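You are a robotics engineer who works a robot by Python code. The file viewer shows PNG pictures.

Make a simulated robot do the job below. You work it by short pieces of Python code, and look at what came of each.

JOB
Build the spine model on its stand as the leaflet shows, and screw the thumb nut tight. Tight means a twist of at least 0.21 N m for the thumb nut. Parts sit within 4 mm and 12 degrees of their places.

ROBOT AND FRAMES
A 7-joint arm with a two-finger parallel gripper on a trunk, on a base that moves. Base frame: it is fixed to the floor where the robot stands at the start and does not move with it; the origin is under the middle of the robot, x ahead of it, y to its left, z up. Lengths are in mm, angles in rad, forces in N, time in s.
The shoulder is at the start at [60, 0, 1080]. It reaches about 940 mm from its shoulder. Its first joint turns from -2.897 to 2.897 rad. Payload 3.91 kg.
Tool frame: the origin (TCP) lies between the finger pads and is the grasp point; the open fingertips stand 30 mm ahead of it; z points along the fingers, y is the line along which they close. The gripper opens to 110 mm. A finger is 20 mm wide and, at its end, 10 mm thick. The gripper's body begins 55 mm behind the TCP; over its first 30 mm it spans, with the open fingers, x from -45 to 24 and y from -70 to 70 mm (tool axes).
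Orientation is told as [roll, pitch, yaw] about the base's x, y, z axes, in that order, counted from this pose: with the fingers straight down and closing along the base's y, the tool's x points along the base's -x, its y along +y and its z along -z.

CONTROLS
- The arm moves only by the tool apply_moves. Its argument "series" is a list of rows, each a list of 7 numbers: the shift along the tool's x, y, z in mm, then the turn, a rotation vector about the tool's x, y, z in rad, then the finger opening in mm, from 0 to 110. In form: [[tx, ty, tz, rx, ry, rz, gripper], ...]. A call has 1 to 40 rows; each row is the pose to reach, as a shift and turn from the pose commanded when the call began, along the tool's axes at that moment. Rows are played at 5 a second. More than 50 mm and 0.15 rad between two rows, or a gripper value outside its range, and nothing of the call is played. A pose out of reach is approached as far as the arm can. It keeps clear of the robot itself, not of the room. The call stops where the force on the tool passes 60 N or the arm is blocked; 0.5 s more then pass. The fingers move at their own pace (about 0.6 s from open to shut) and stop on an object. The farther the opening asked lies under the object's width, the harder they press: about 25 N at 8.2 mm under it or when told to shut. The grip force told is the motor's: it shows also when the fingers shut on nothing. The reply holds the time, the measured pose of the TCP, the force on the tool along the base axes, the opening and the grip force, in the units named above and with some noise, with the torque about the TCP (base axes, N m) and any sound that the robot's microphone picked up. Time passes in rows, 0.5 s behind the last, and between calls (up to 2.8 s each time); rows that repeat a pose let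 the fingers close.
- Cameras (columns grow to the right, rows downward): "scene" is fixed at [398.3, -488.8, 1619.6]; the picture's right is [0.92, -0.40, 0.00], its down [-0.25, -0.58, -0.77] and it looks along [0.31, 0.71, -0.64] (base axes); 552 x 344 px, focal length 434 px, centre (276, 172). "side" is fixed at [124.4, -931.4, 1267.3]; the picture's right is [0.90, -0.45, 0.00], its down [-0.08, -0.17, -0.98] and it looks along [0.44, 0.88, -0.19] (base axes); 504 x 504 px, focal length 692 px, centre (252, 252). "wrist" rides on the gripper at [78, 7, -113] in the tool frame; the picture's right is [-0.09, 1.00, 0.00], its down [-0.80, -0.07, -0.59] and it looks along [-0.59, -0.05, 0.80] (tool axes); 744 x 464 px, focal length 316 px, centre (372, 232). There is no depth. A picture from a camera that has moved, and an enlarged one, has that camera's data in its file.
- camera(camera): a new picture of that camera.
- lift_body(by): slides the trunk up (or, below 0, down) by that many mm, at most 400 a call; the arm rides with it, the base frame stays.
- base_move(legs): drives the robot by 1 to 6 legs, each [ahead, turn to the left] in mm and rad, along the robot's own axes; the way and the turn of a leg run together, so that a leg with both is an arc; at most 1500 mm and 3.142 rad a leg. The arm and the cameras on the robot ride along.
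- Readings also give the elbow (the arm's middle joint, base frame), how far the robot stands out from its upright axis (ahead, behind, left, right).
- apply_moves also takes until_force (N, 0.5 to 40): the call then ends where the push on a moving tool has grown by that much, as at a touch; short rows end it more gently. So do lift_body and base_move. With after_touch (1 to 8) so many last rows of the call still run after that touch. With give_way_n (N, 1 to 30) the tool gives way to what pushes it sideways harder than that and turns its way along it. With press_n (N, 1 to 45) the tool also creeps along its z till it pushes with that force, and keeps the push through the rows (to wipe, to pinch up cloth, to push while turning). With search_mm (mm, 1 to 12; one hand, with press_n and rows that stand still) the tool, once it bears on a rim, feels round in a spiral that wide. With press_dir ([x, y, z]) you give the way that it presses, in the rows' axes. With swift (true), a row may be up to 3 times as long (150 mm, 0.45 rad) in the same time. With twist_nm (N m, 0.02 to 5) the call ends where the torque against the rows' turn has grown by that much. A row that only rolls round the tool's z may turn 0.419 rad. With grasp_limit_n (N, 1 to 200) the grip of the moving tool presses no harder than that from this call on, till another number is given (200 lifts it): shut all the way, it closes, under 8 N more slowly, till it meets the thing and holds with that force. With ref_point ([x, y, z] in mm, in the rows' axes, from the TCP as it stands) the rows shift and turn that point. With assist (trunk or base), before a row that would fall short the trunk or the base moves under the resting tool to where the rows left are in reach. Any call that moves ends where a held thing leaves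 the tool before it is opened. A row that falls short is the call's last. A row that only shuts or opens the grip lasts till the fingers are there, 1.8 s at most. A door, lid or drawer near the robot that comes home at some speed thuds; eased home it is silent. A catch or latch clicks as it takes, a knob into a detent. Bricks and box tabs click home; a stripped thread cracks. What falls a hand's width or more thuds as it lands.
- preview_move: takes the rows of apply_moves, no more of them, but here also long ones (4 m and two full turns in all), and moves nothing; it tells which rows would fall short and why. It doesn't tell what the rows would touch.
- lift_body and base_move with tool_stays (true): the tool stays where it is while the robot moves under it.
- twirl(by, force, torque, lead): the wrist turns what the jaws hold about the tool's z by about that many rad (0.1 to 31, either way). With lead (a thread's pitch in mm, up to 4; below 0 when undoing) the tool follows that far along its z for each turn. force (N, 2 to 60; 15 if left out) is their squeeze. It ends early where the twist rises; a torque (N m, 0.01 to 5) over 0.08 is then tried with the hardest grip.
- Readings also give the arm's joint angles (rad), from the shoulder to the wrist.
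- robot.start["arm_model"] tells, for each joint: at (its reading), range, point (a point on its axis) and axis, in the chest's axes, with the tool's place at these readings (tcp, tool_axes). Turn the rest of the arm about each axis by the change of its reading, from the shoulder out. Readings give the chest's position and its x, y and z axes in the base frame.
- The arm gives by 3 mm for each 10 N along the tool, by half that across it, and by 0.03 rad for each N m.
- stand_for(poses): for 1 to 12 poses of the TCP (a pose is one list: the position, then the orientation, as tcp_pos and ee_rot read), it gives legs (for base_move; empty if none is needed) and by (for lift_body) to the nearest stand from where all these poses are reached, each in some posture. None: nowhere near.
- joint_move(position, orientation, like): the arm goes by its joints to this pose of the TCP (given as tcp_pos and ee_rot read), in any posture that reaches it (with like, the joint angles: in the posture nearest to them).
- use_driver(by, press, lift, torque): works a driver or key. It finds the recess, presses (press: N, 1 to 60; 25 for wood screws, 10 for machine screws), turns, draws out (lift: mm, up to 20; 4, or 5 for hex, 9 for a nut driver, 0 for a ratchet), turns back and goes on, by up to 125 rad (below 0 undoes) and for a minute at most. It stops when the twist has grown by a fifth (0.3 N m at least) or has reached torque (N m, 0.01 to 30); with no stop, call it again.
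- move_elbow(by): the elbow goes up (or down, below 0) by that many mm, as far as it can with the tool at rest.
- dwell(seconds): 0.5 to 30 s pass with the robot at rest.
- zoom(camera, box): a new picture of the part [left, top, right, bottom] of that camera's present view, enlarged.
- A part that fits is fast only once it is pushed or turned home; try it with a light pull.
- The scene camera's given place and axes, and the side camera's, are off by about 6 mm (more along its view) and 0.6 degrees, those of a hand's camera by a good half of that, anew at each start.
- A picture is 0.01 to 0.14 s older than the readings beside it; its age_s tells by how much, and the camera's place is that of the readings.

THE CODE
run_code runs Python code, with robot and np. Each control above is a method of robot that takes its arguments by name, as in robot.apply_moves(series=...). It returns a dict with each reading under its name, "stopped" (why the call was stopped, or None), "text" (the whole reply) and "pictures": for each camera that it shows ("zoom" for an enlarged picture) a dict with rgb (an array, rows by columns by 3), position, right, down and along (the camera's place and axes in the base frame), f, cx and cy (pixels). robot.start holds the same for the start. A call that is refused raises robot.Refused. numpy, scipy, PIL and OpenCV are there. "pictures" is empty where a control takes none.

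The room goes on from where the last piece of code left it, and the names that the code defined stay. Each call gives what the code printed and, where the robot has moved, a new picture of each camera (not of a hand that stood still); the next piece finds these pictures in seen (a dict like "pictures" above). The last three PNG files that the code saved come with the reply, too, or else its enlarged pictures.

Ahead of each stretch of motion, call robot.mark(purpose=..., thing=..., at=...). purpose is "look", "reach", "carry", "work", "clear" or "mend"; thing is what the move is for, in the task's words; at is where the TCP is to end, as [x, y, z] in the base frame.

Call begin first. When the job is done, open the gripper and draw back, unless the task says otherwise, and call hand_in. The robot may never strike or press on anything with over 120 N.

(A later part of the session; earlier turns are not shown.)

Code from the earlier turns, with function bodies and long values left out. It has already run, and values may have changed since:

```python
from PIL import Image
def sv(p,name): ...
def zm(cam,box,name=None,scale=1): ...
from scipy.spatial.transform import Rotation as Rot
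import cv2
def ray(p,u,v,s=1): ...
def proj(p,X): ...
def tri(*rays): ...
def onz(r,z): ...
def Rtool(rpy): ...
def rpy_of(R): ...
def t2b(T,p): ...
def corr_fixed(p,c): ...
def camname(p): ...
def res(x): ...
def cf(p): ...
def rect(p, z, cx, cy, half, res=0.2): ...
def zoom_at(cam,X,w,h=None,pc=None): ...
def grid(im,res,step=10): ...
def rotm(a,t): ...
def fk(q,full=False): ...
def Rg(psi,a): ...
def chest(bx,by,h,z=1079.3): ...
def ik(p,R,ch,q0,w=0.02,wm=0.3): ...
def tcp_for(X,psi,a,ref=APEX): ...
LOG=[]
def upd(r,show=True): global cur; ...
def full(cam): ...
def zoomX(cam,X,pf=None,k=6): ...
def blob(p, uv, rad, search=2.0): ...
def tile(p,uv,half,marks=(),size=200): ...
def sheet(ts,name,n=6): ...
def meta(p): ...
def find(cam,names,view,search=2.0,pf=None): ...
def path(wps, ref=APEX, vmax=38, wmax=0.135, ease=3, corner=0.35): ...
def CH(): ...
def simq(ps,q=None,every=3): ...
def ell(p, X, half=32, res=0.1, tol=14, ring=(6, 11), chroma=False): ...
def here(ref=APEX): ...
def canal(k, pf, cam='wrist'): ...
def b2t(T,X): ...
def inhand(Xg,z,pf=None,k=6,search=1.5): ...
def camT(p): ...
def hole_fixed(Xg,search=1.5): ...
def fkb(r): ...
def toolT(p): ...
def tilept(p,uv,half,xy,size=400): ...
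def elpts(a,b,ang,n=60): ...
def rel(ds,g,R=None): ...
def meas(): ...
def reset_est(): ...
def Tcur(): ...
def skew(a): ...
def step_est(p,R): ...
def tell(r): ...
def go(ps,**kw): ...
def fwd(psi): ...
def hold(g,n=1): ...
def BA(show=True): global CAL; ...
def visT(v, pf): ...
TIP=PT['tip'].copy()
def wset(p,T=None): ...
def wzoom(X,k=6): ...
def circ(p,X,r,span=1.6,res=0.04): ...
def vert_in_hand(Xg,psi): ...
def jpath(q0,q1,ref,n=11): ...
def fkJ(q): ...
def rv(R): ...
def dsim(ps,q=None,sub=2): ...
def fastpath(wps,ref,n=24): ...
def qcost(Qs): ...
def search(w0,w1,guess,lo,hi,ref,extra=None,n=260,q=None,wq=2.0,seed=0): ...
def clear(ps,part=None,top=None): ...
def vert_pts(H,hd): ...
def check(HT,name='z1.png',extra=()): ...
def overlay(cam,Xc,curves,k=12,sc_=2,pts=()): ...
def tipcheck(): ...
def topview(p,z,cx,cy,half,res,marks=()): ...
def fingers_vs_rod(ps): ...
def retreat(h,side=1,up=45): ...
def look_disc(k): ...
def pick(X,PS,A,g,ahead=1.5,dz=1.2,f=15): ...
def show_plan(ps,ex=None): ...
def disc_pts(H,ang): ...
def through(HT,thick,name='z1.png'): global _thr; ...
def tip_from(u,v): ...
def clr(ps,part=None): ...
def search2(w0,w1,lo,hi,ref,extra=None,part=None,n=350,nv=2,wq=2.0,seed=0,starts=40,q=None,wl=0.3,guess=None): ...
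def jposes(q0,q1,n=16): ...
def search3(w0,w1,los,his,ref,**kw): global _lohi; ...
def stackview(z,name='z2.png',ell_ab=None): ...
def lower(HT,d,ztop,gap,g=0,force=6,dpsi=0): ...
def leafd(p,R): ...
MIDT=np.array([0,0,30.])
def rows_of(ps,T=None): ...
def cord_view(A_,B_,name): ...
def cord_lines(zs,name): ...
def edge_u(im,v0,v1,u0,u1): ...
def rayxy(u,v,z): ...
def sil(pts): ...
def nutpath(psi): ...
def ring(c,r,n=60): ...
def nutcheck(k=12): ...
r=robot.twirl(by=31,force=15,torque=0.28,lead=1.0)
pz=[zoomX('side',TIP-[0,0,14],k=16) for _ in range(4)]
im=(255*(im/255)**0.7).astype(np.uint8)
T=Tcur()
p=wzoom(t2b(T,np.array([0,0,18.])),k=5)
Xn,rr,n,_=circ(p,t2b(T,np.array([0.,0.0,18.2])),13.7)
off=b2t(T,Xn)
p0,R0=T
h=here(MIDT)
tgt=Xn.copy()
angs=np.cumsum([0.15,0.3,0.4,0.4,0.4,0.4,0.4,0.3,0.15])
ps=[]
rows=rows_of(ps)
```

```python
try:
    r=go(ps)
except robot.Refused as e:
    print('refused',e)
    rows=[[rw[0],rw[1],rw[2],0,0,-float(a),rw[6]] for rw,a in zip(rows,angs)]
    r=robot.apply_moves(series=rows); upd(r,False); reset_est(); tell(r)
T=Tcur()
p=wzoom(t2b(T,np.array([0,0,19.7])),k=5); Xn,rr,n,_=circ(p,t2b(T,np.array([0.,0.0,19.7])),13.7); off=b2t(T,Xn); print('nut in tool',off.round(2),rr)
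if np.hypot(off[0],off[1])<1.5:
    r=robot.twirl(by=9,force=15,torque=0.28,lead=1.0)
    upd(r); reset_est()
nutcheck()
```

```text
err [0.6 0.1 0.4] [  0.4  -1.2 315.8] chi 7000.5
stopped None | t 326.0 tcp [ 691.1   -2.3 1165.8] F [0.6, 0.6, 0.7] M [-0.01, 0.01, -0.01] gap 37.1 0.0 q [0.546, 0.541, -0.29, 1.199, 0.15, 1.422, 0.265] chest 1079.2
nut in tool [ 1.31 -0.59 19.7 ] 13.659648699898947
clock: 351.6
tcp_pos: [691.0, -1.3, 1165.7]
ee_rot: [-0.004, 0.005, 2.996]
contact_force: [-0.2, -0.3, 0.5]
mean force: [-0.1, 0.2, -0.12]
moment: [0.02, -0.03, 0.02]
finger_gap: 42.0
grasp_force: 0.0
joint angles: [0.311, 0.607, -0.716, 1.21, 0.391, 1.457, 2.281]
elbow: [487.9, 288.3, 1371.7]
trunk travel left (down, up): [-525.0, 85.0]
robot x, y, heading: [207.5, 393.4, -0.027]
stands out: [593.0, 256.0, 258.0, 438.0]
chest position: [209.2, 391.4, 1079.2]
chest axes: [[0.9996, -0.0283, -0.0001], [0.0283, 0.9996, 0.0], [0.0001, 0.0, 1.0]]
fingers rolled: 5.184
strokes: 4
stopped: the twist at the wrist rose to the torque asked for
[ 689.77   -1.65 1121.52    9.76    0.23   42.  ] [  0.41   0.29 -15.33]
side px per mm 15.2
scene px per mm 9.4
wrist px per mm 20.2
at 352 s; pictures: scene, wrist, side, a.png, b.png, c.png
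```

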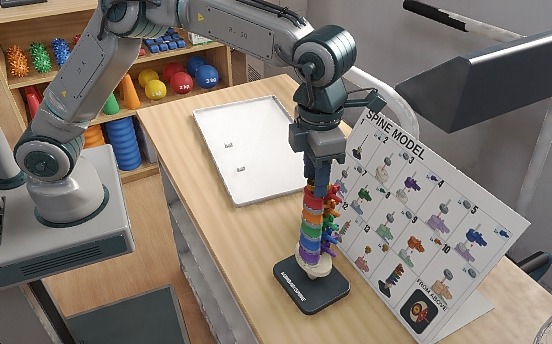

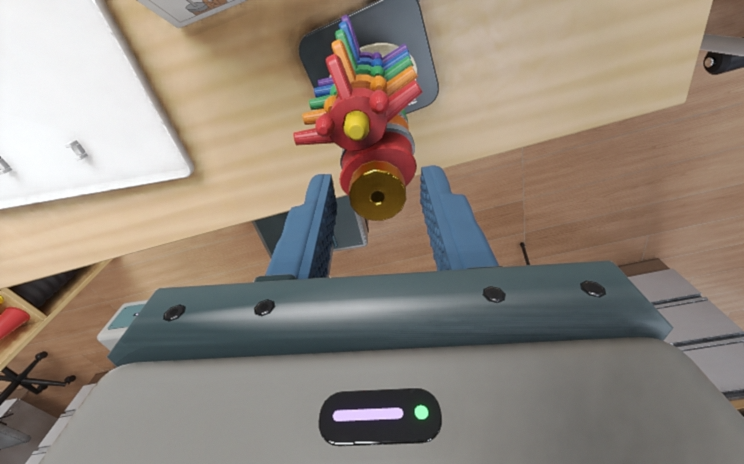

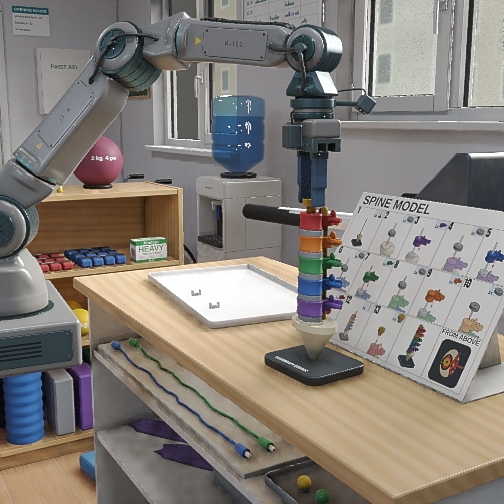

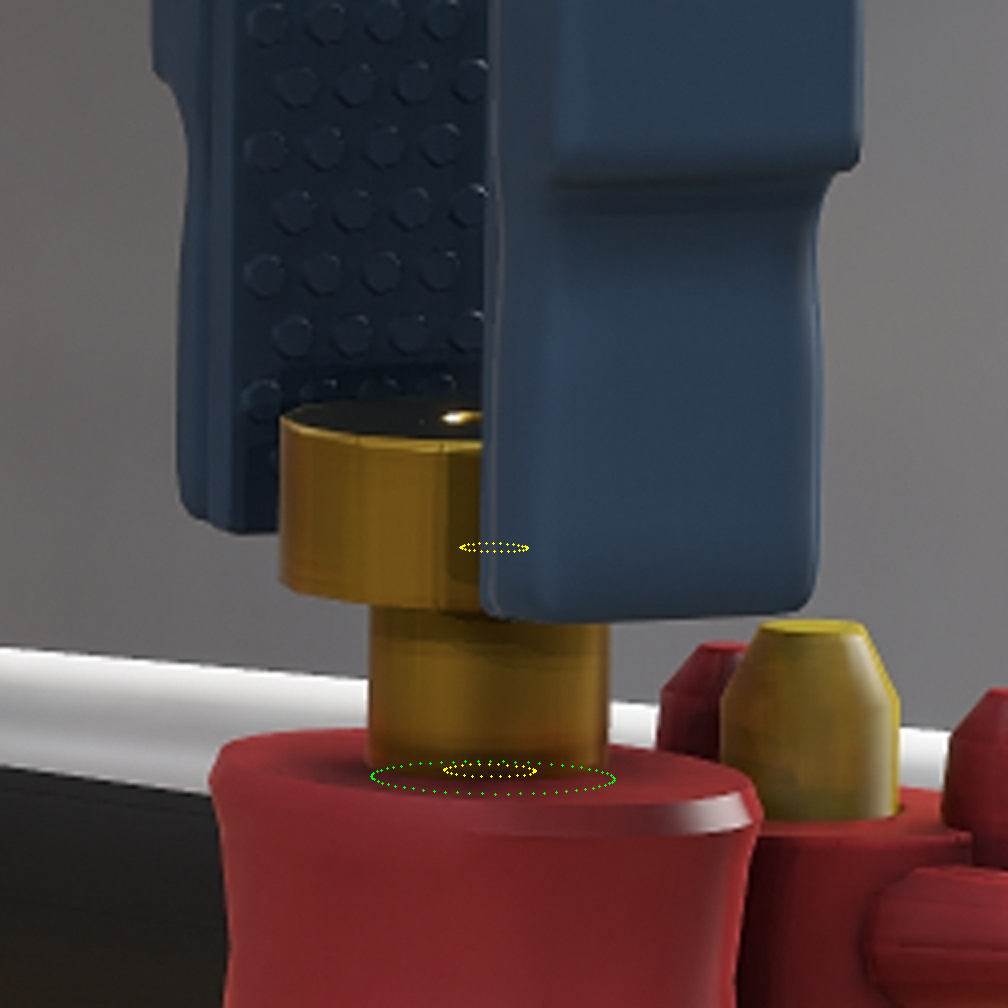

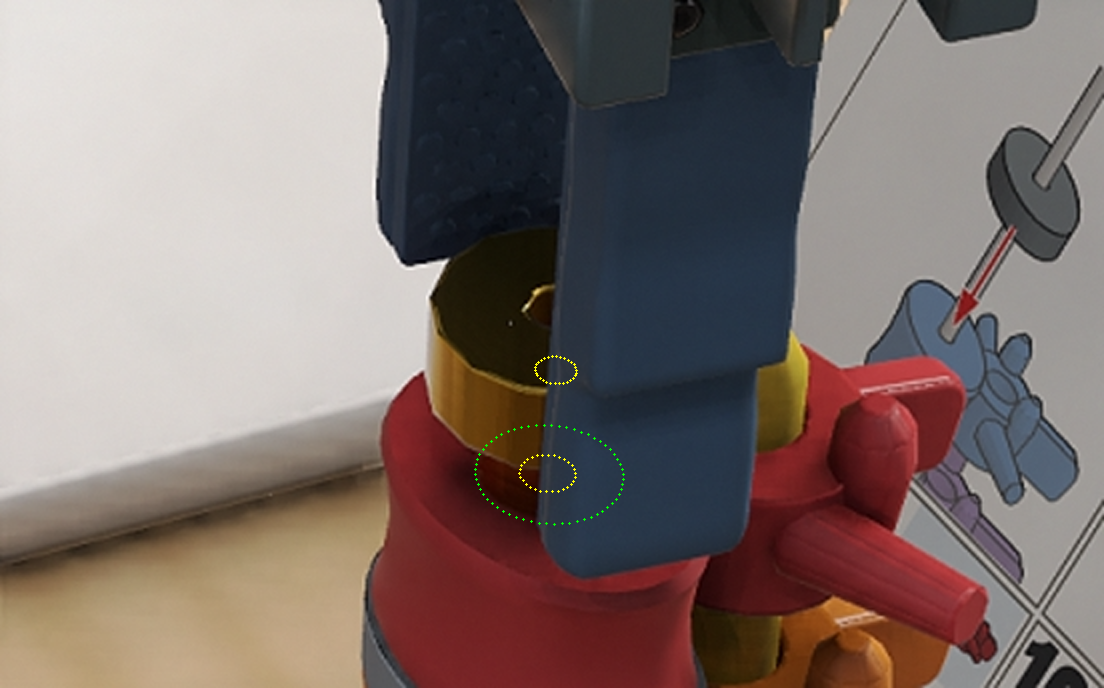

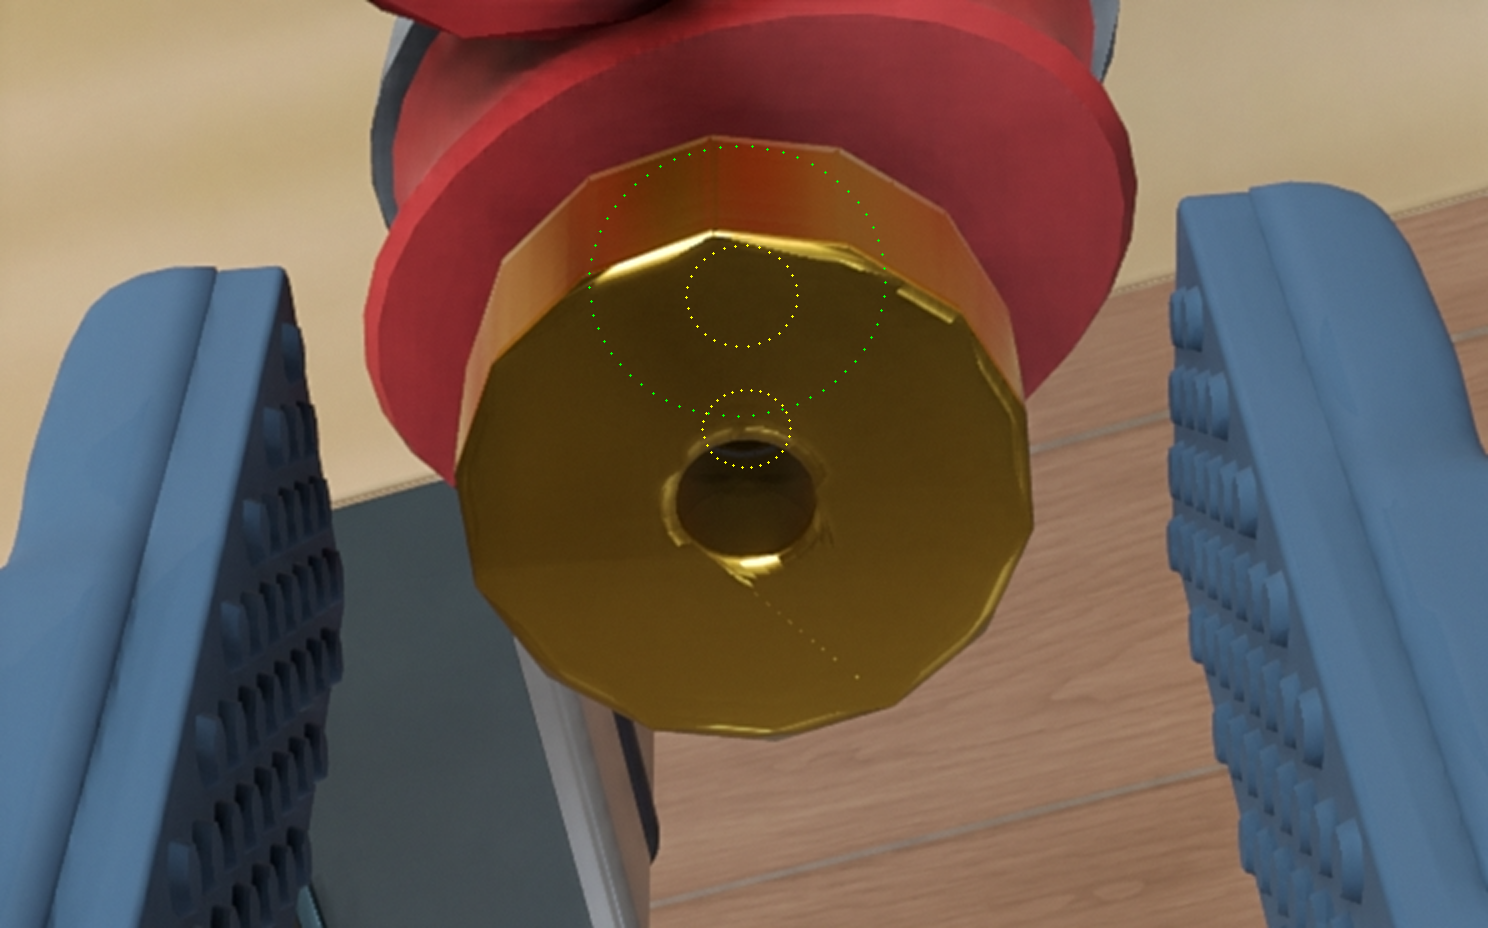

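```python
def nutangle():
    T=Tcur(); Xc=t2b(T,np.array([0,0,19.8]))
    p=wzoom(Xc,k=5); Xn,rr,n,_=circ(p,Xc,13.7)
    res=0.04; im=rect(cf(p),Xn[2],Xn[0],Xn[1],17,res); return im,b2t(T,Xn)
imA,off=nutangle(); print(off.round(2))
sideA=np.asarray(zoomX('side',TIP,k=12)['rgb']).copy()
rows=[[0,0,0,0,0,-0.11,35],[0,0,0,0,0,-0.22,30],[0,0,0,0,0,-0.22,0],[0,0,0,0,0,-0.22,0],[0,0,0,0,0,-0.22,0]]
r=robot.apply_moves(series=rows,grasp_limit_n=200); upd(r,False); reset_est(); tell(r)
rows=[[0,0,0,0,0,0.03*(i+1),0] for i in range(20)]
r=robot.apply_moves(series=rows,twist_nm=0.27); upd(r); reset_est()
imB,off=nutangle(); print(off.round(2))
Image.fromarray(np.hstack([imA,imB])).save('a.png')
```

```text
[ 0.38  0.16 19.8 ]
stopped None | t 353.3 tcp [ 690.3   -2.2 1164.9] F [-1.5, 0.7, 0.1] M [-0.07, -0.05, 0.03] gap 26.7 25.2 q [0.335, 0.599, -0.668, 1.206, 0.363, 1.452, 2.077] chest 1079.2
    ['mean force: [-0.04, 0.01, -0.4]']
clock: 359.3
tcp_pos: [690.1, -1.2, 1165.2]
ee_rot: [-0.003, 0.005, 2.625]
contact_force: [0.4, -0.9, 0.8]
moment: [-0.03, 0.02, 0.1]
finger_gap: 26.6
grasp_force: 25.3
joint angles: [0.269, 0.625, -0.792, 1.215, 0.436, 1.464, 2.623]
elbow: [494.2, 293.1, 1369.5]
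joints allow a turn about the tool's z of: [0.524, -6.109]
trunk travel left (down, up): [-525.0, 85.0]
robot x, y, heading: [207.5, 393.4, -0.027]
stands out: [582.0, 256.0, 258.0, 445.0]
chest position: [209.2, 391.3, 1079.2]
chest axes: [[0.9996, -0.0284, -0.0001], [0.0284, 0.9996, 0.0001], [0.0001, -0.0001, 1.0]]
[ 0.6   0.09 19.8 ]
at 359 s; pictures: scene, wrist, side, a.png
```

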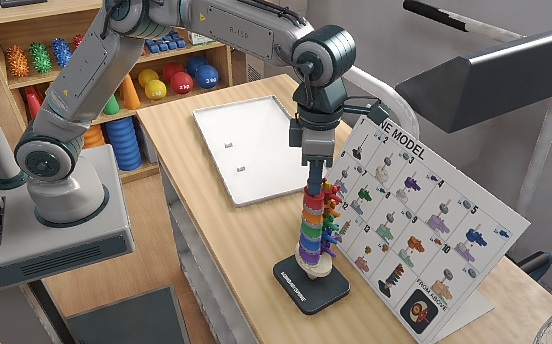

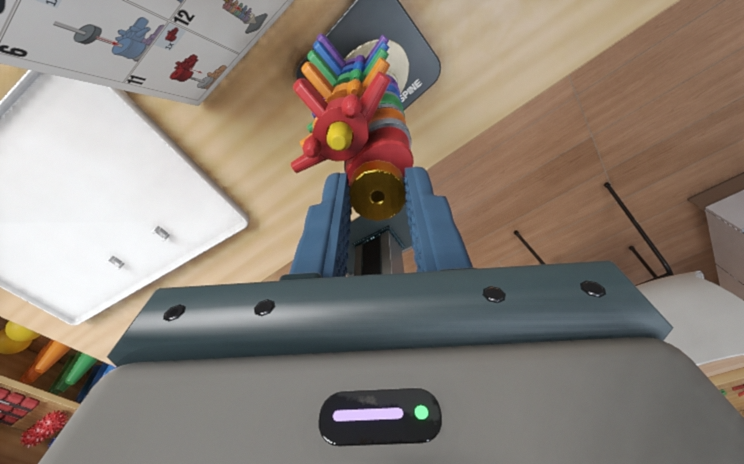

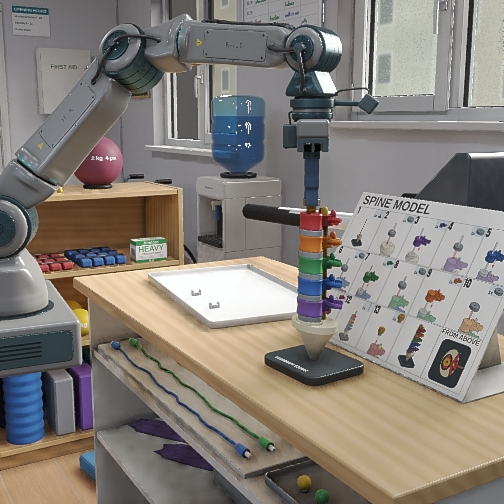

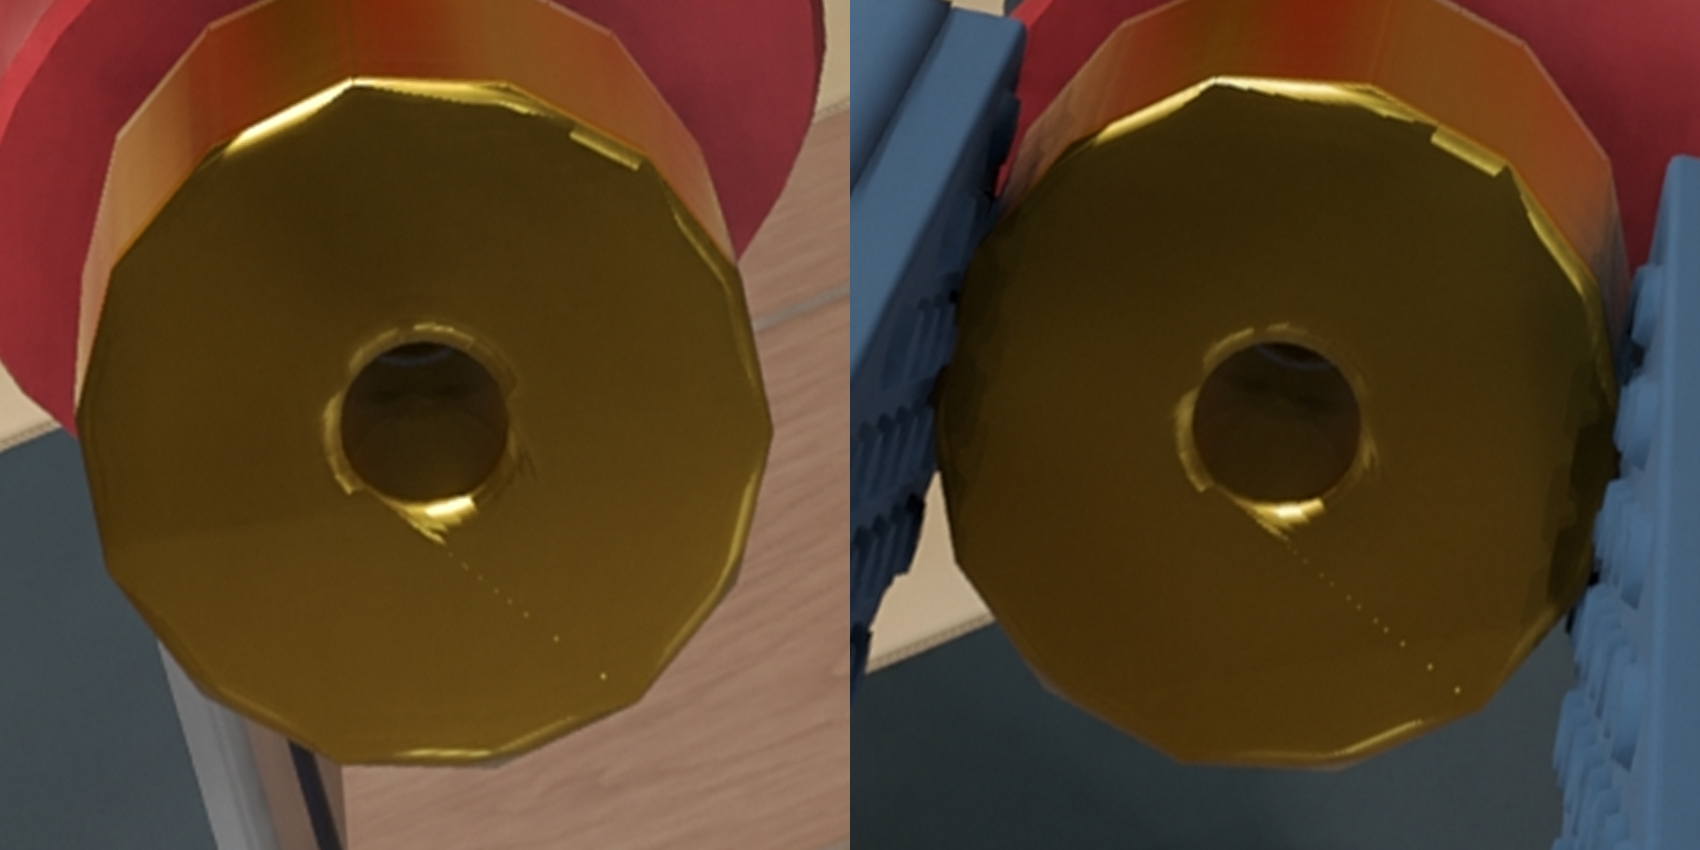

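```python
Ms=[]
for i in range(5):
    r=robot.dwell(seconds=0.5); Ms.append(r['moment']); print(r['clock'],r['moment'],r.get('mean force'),r['ee_rot'],r['joint angles'][-1],r['finger_gap'])
upd(r,False)
print(np.mean(Ms,0))
free=np.array([l['moment'] for l in LOG if 'moment' in l and abs(l['grasp_force'])<1])
print(len(free),free.mean(0),free.std(0))
```

```text
359.8 [-0.03, 0.03, 0.04] [-0.8, 0.14, -0.12] [-0.001, 0.004, 2.619] 2.63 26.6
360.3 [0.01, -0.04, 0.04] [-0.77, 0.35, 0.11] [-0.001, 0.004, 2.617] 2.63 26.6
360.8 [-0.02, 0.08, 0.05] [-0.98, 0.09, -0.06] [-0.001, 0.004, 2.617] 2.632 26.6
361.4 [0.05, -0.03, -0.01] [-0.53, 0.4, 0.04] [-0.001, 0.004, 2.617] 2.632 26.6
361.9 [-0.09, 0.07, -0.03] [-0.12, 0.59, 0.18] [-0.002, 0.004, 2.617] 2.632 26.6
[-0.016  0.022  0.018]
39 [ 0.00230769 -0.00410256  0.00205128] [0.02153846 0.02598993 0.01923931]
at 362 s; pictures: scene, wrist, side
```

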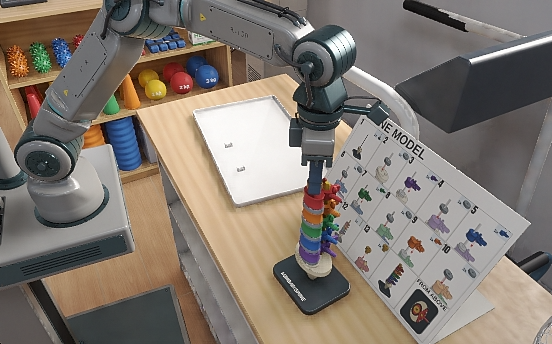

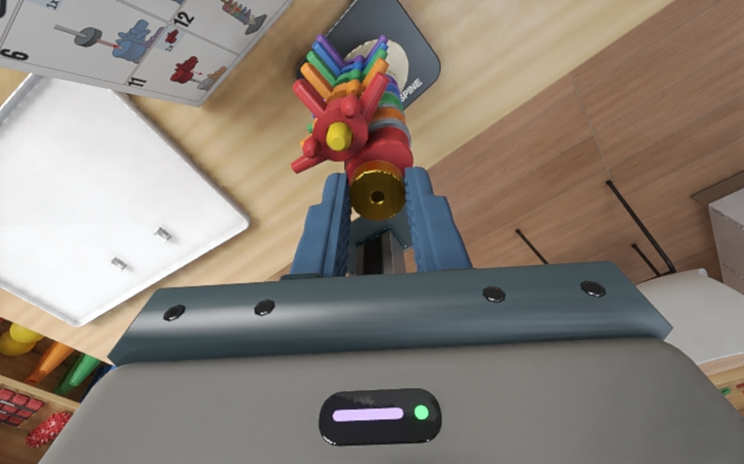

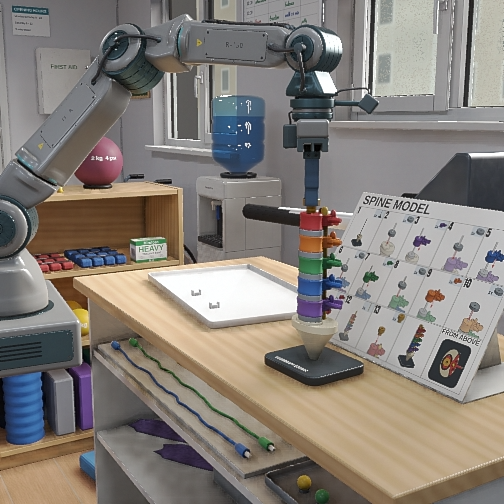

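```python
reset_est()
rows=[[0,0,0,0,0,0.04*(i+1),0] for i in range(8)]
r=robot.apply_moves(series=rows,twist_nm=0.23); upd(r); reset_est()
imC,off=nutangle(); print(off.round(2))
Image.fromarray(np.hstack([imB,imC])).save('a.png')
```

```text
clock: 363.0
tcp_pos: [689.9, -0.6, 1165.8]
ee_rot: [-0.001, 0.006, 2.533]
contact_force: [1.1, 0.6, 0.1]
moment: [0.05, 0.03, -0.14]
finger_gap: 26.6
grasp_force: 24.9
joint angles: [0.262, 0.632, -0.81, 1.211, 0.449, 1.47, 2.709]
elbow: [497.5, 294.2, 1370.0]
joints allow a turn about the tool's z of: [0.349, -6.283]
trunk travel left (down, up): [-525.0, 85.0]
robot x, y, heading: [207.5, 393.4, -0.027]
stands out: [578.0, 256.0, 258.0, 452.0]
chest position: [209.2, 391.4, 1079.3]
chest axes: [[0.9996, -0.0283, 0.0], [0.0283, 0.9996, 0.0], [0.0, 0.0, 1.0]]
stopped in row 3: the torque grew by the amount asked; the commanded pose is now the measured one
[-0.04  0.09 19.8 ]
at 363 s; pictures: scene, wrist, side, a.png
```

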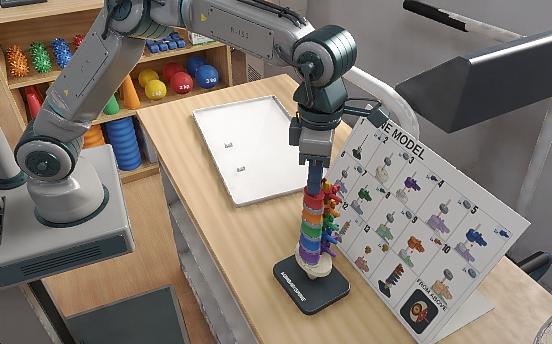

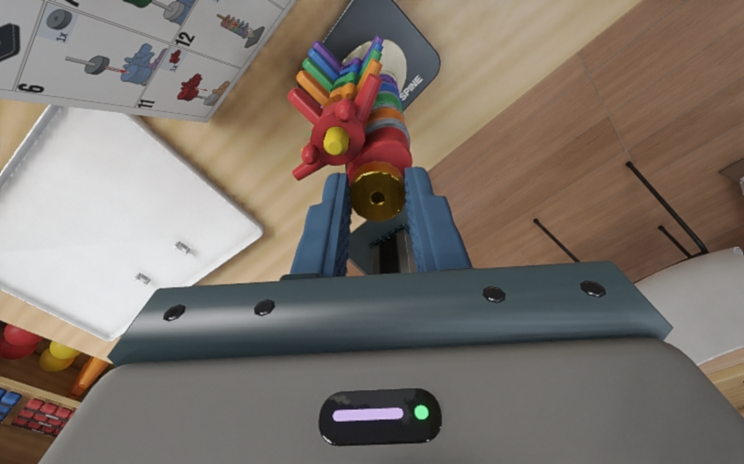

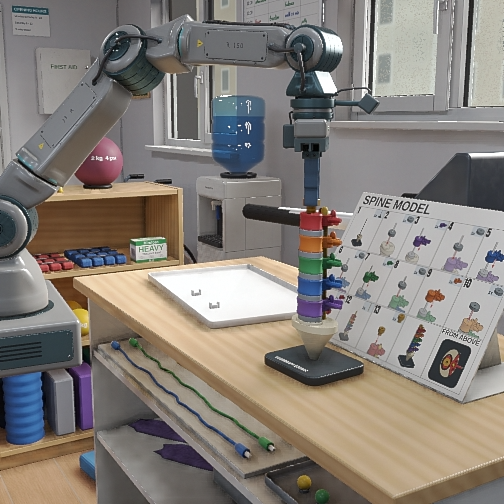

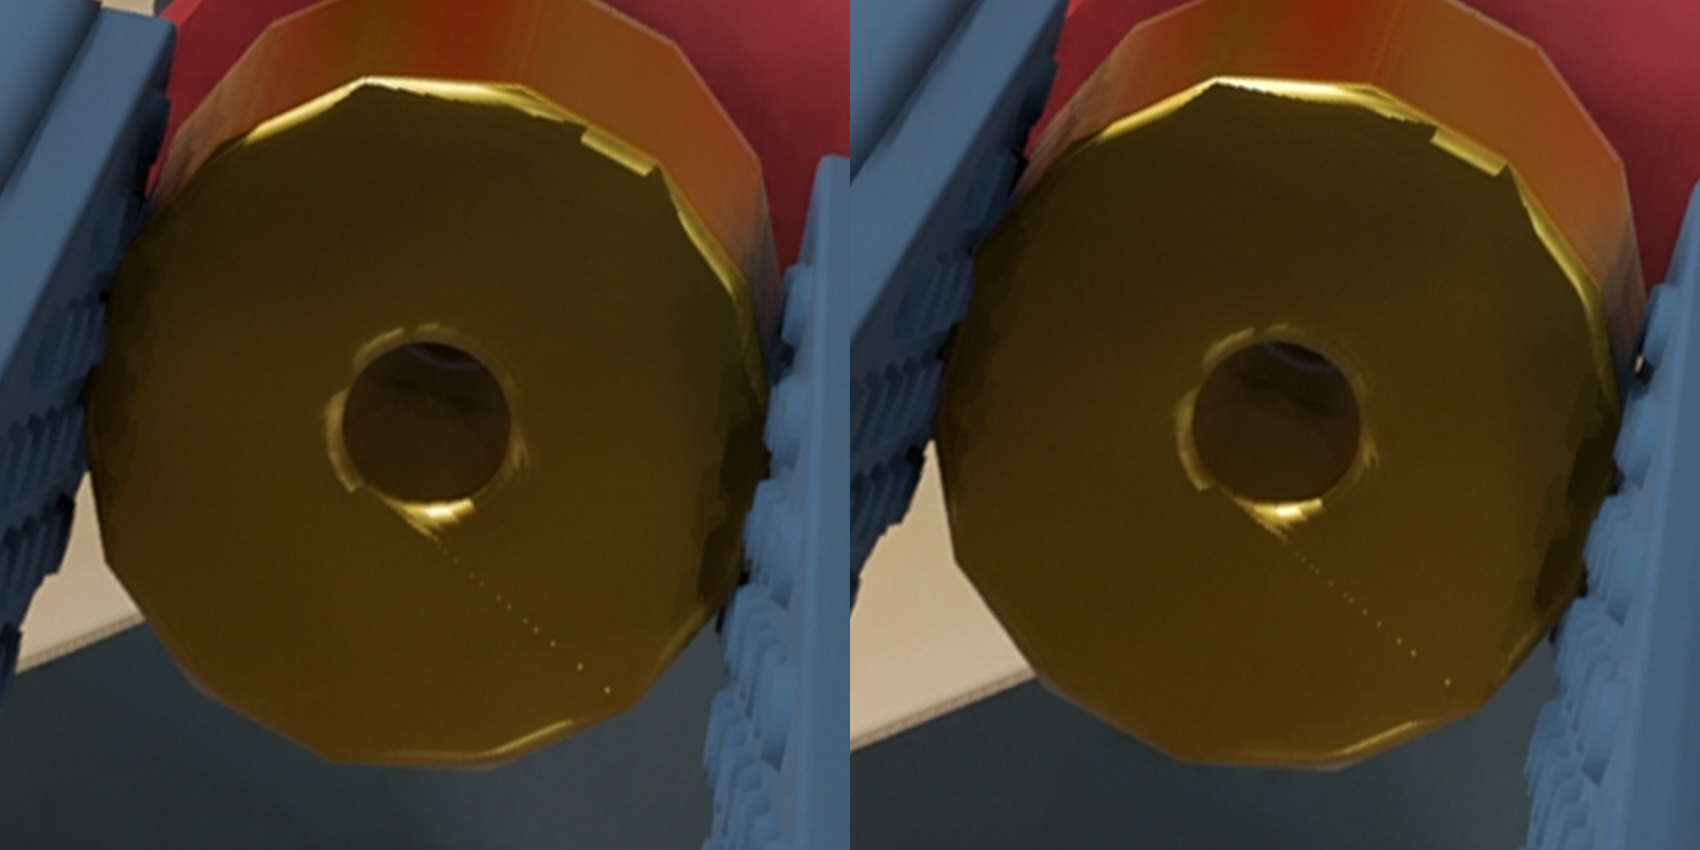

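```python
h=here(MIDT); print(h)
ps=hold(40,1)+hold(46,1)+path([(*h[:5],46),(h[0],h[1],h[2]+60,h[3],0,52),(625,70,1225,h[3]+30,0,60)],ref=MIDT,vmax=30)
for p,R,g in ps: print((p+R@MIDT).round(1),round(g,1))
pv=robot.preview_move(series=rows_of(ps))['text']; print(pv)
if 'every row is in reach' in pv:
    robot.mark(purpose='clear',thing='thumb nut',at=[float(v) for v in ps[-1][0]])
    r=go(ps)
p=zoomX('side',np.array([700,0,1010.]),k=2.6); Image.fromarray(cv2.resize(np.asarray(p['rgb']).astype(np.uint8),None,fx=2,fy=2,interpolation=cv2.INTER_CUBIC)).save('a.png')
p=zoomX('scene',np.array([720,0,1000.]),k=2.2); Image.fromarray(cv2.resize(np.asarray(p['rgb']).astype(np.uint8),None,fx=2,fy=2,interpolation=cv2.INTER_CUBIC)).save('b.png')
p=zoomX('side',TIP-[0,0,8],k=10); Image.fromarray(cv2.resize(np.asarray(p['rgb']).astype(np.uint8),None,fx=2,fy=2,interpolation=cv2.INTER_CUBIC)).save('c.png')
```

```text
[ 690.02350328   -1.86962723 1135.74505694  -16.82281441    0.26193959   26.6       ]
[ 690.    -1.9 1135.7] 40
[ 690.    -1.9 1135.7] 46
[ 690.    -1.9 1144.9] 46.9
[ 689.4   -1.1 1163.1] 48.8
[ 681.     8.1 1186.9] 51.8
[ 666.5   24.1 1203.2] 54.6
[ 651.2   41.  1212.9] 56.7
[ 638.1   55.5 1219.1] 58.4
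[ 629.4   65.2 1223. ] 59.5
[ 625.   70. 1225.] 60.0
every row is in reach
  err [25.2 17.  -0.9] [ 3.6 -3.7  2.3] chi 1482.5
stopped None | t 366.1 tcp [ 650.2   87.  1254.1] F [-0.1, 0.7, 0.2] M [0.03, 0.01, -0.01] gap 59.3 0.0 q [0.091, 0.33, -0.764, 1.351, 0.232, 1.55, 2.363] chest 1079.2
at 366 s; pictures: scene, wrist, side, a.png, b.png, c.png
```

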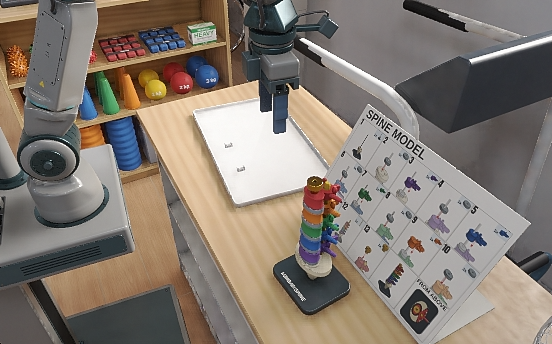

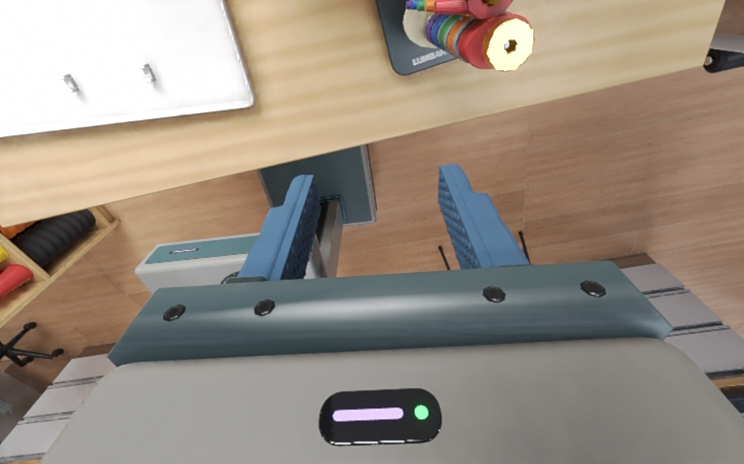

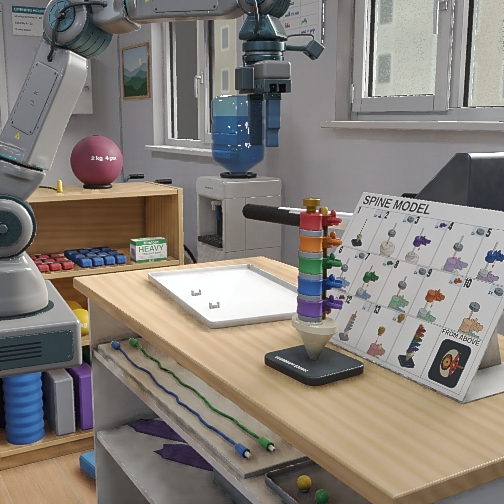

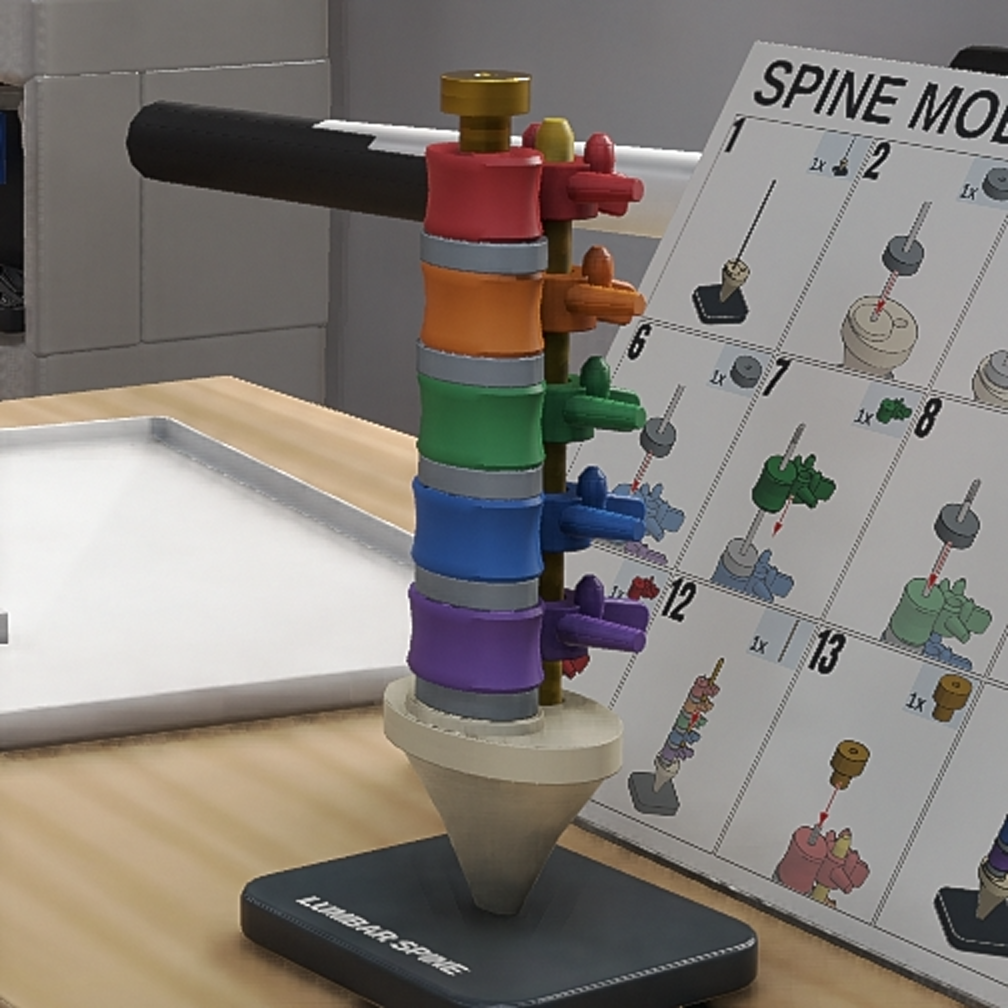

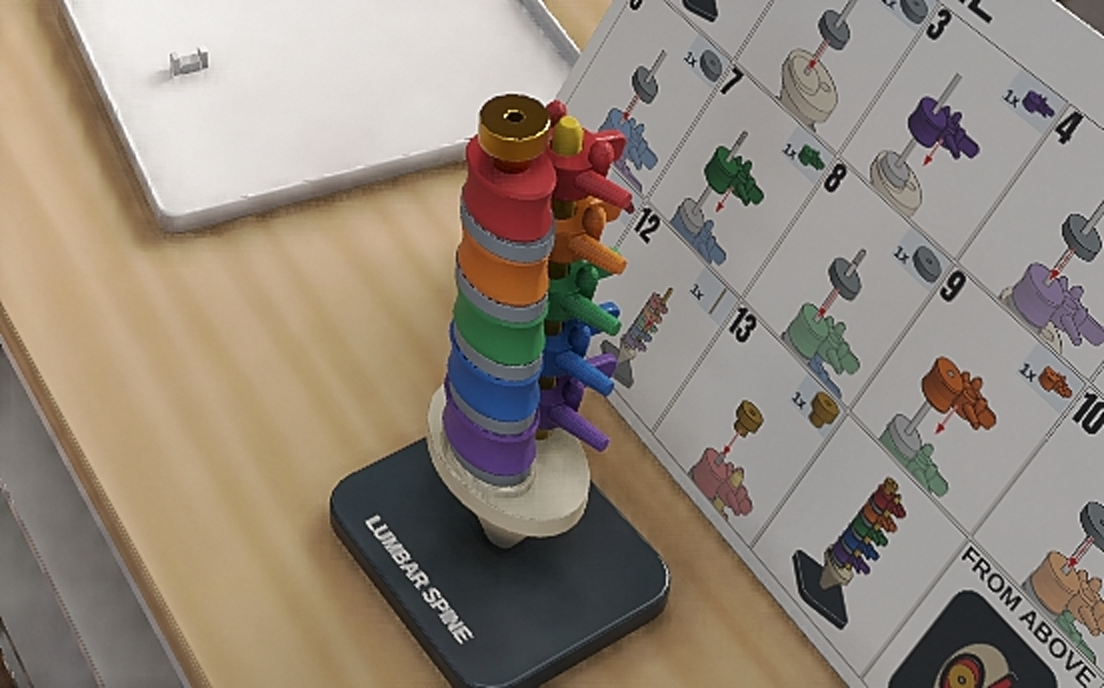

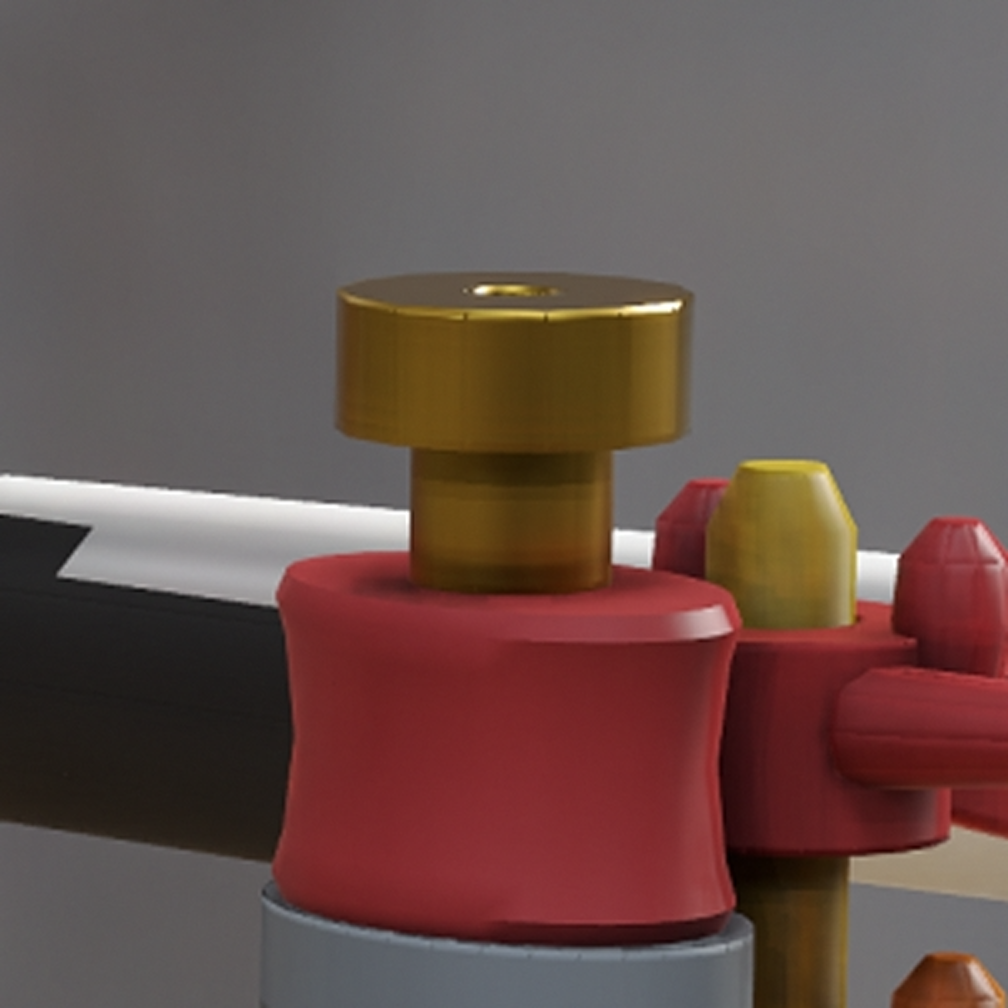

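```python
outs=[]
for cam in('scene','side'):
    a=np.asarray(robot.start['pictures'][cam]['rgb']).astype(np.uint8); b=np.asarray(full(cam)['rgb']).astype(np.uint8)
    d=np.abs(cv2.GaussianBlur(a,(0,0),1).astype(float)/a.mean()-cv2.GaussianBlur(b,(0,0),1).astype(float)/b.mean()).max(2)
    d=np.repeat(np.clip(d*400,0,255).astype(np.uint8)[...,None],3,2)
    Image.fromarray(np.hstack([a,b,d])).save(cam+'_diff.png')
print(cur['ee_rot'],here(MIDT))
```

```text
[-0.006, 0.005, 3.058] [ 650.26860087   87.15617951 1224.11754544   13.31012511    0.25123689   59.3       ]
at 366 s; pictures: scene_diff.png, side_diff.png
```

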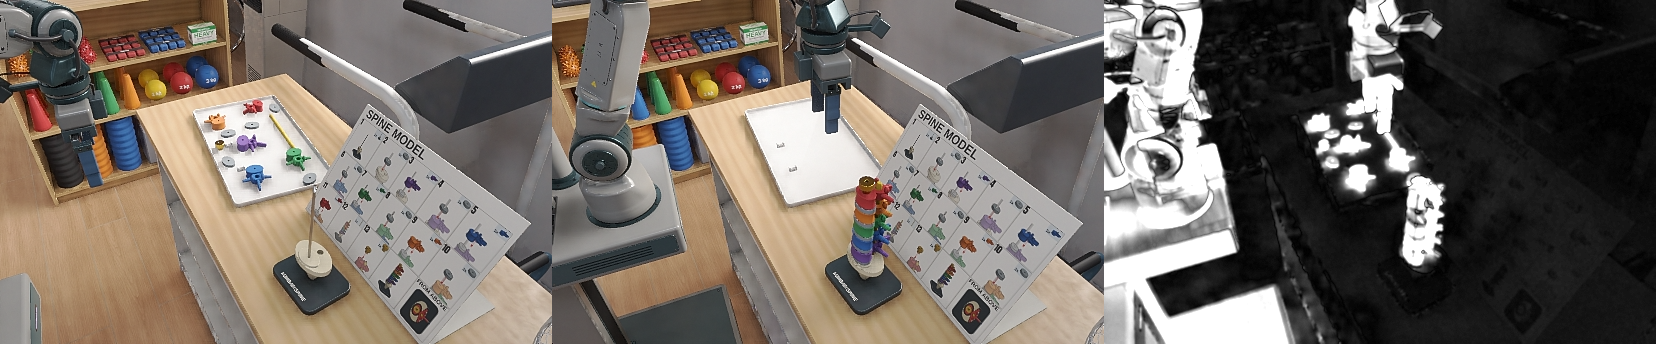

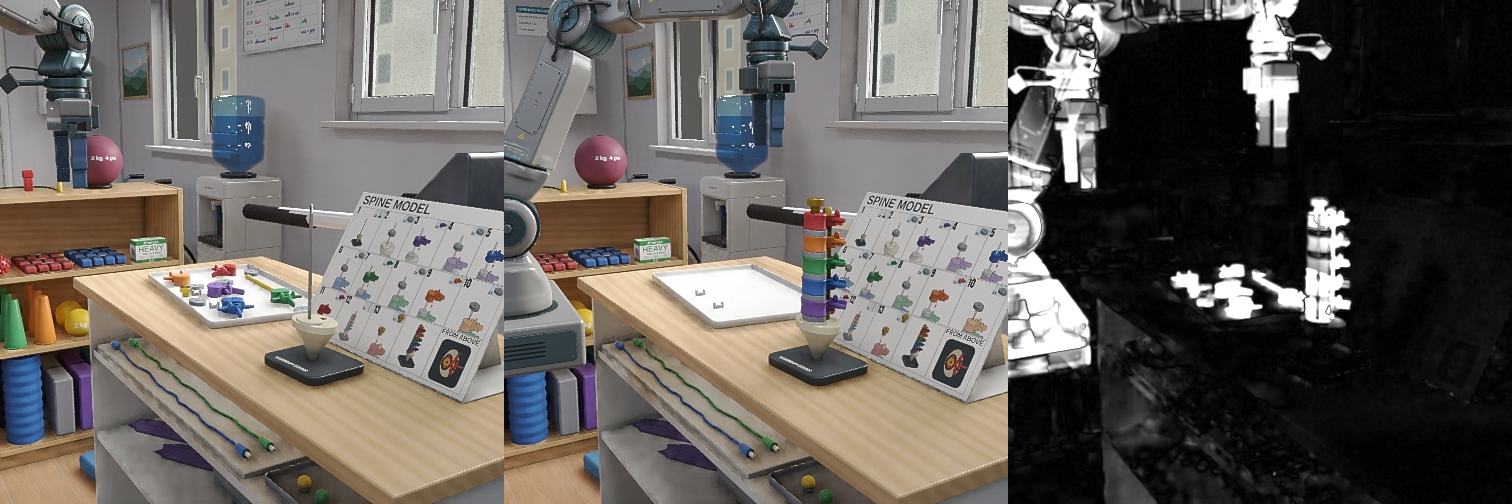

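Request:
hand_in()

```text
Handed in.
```

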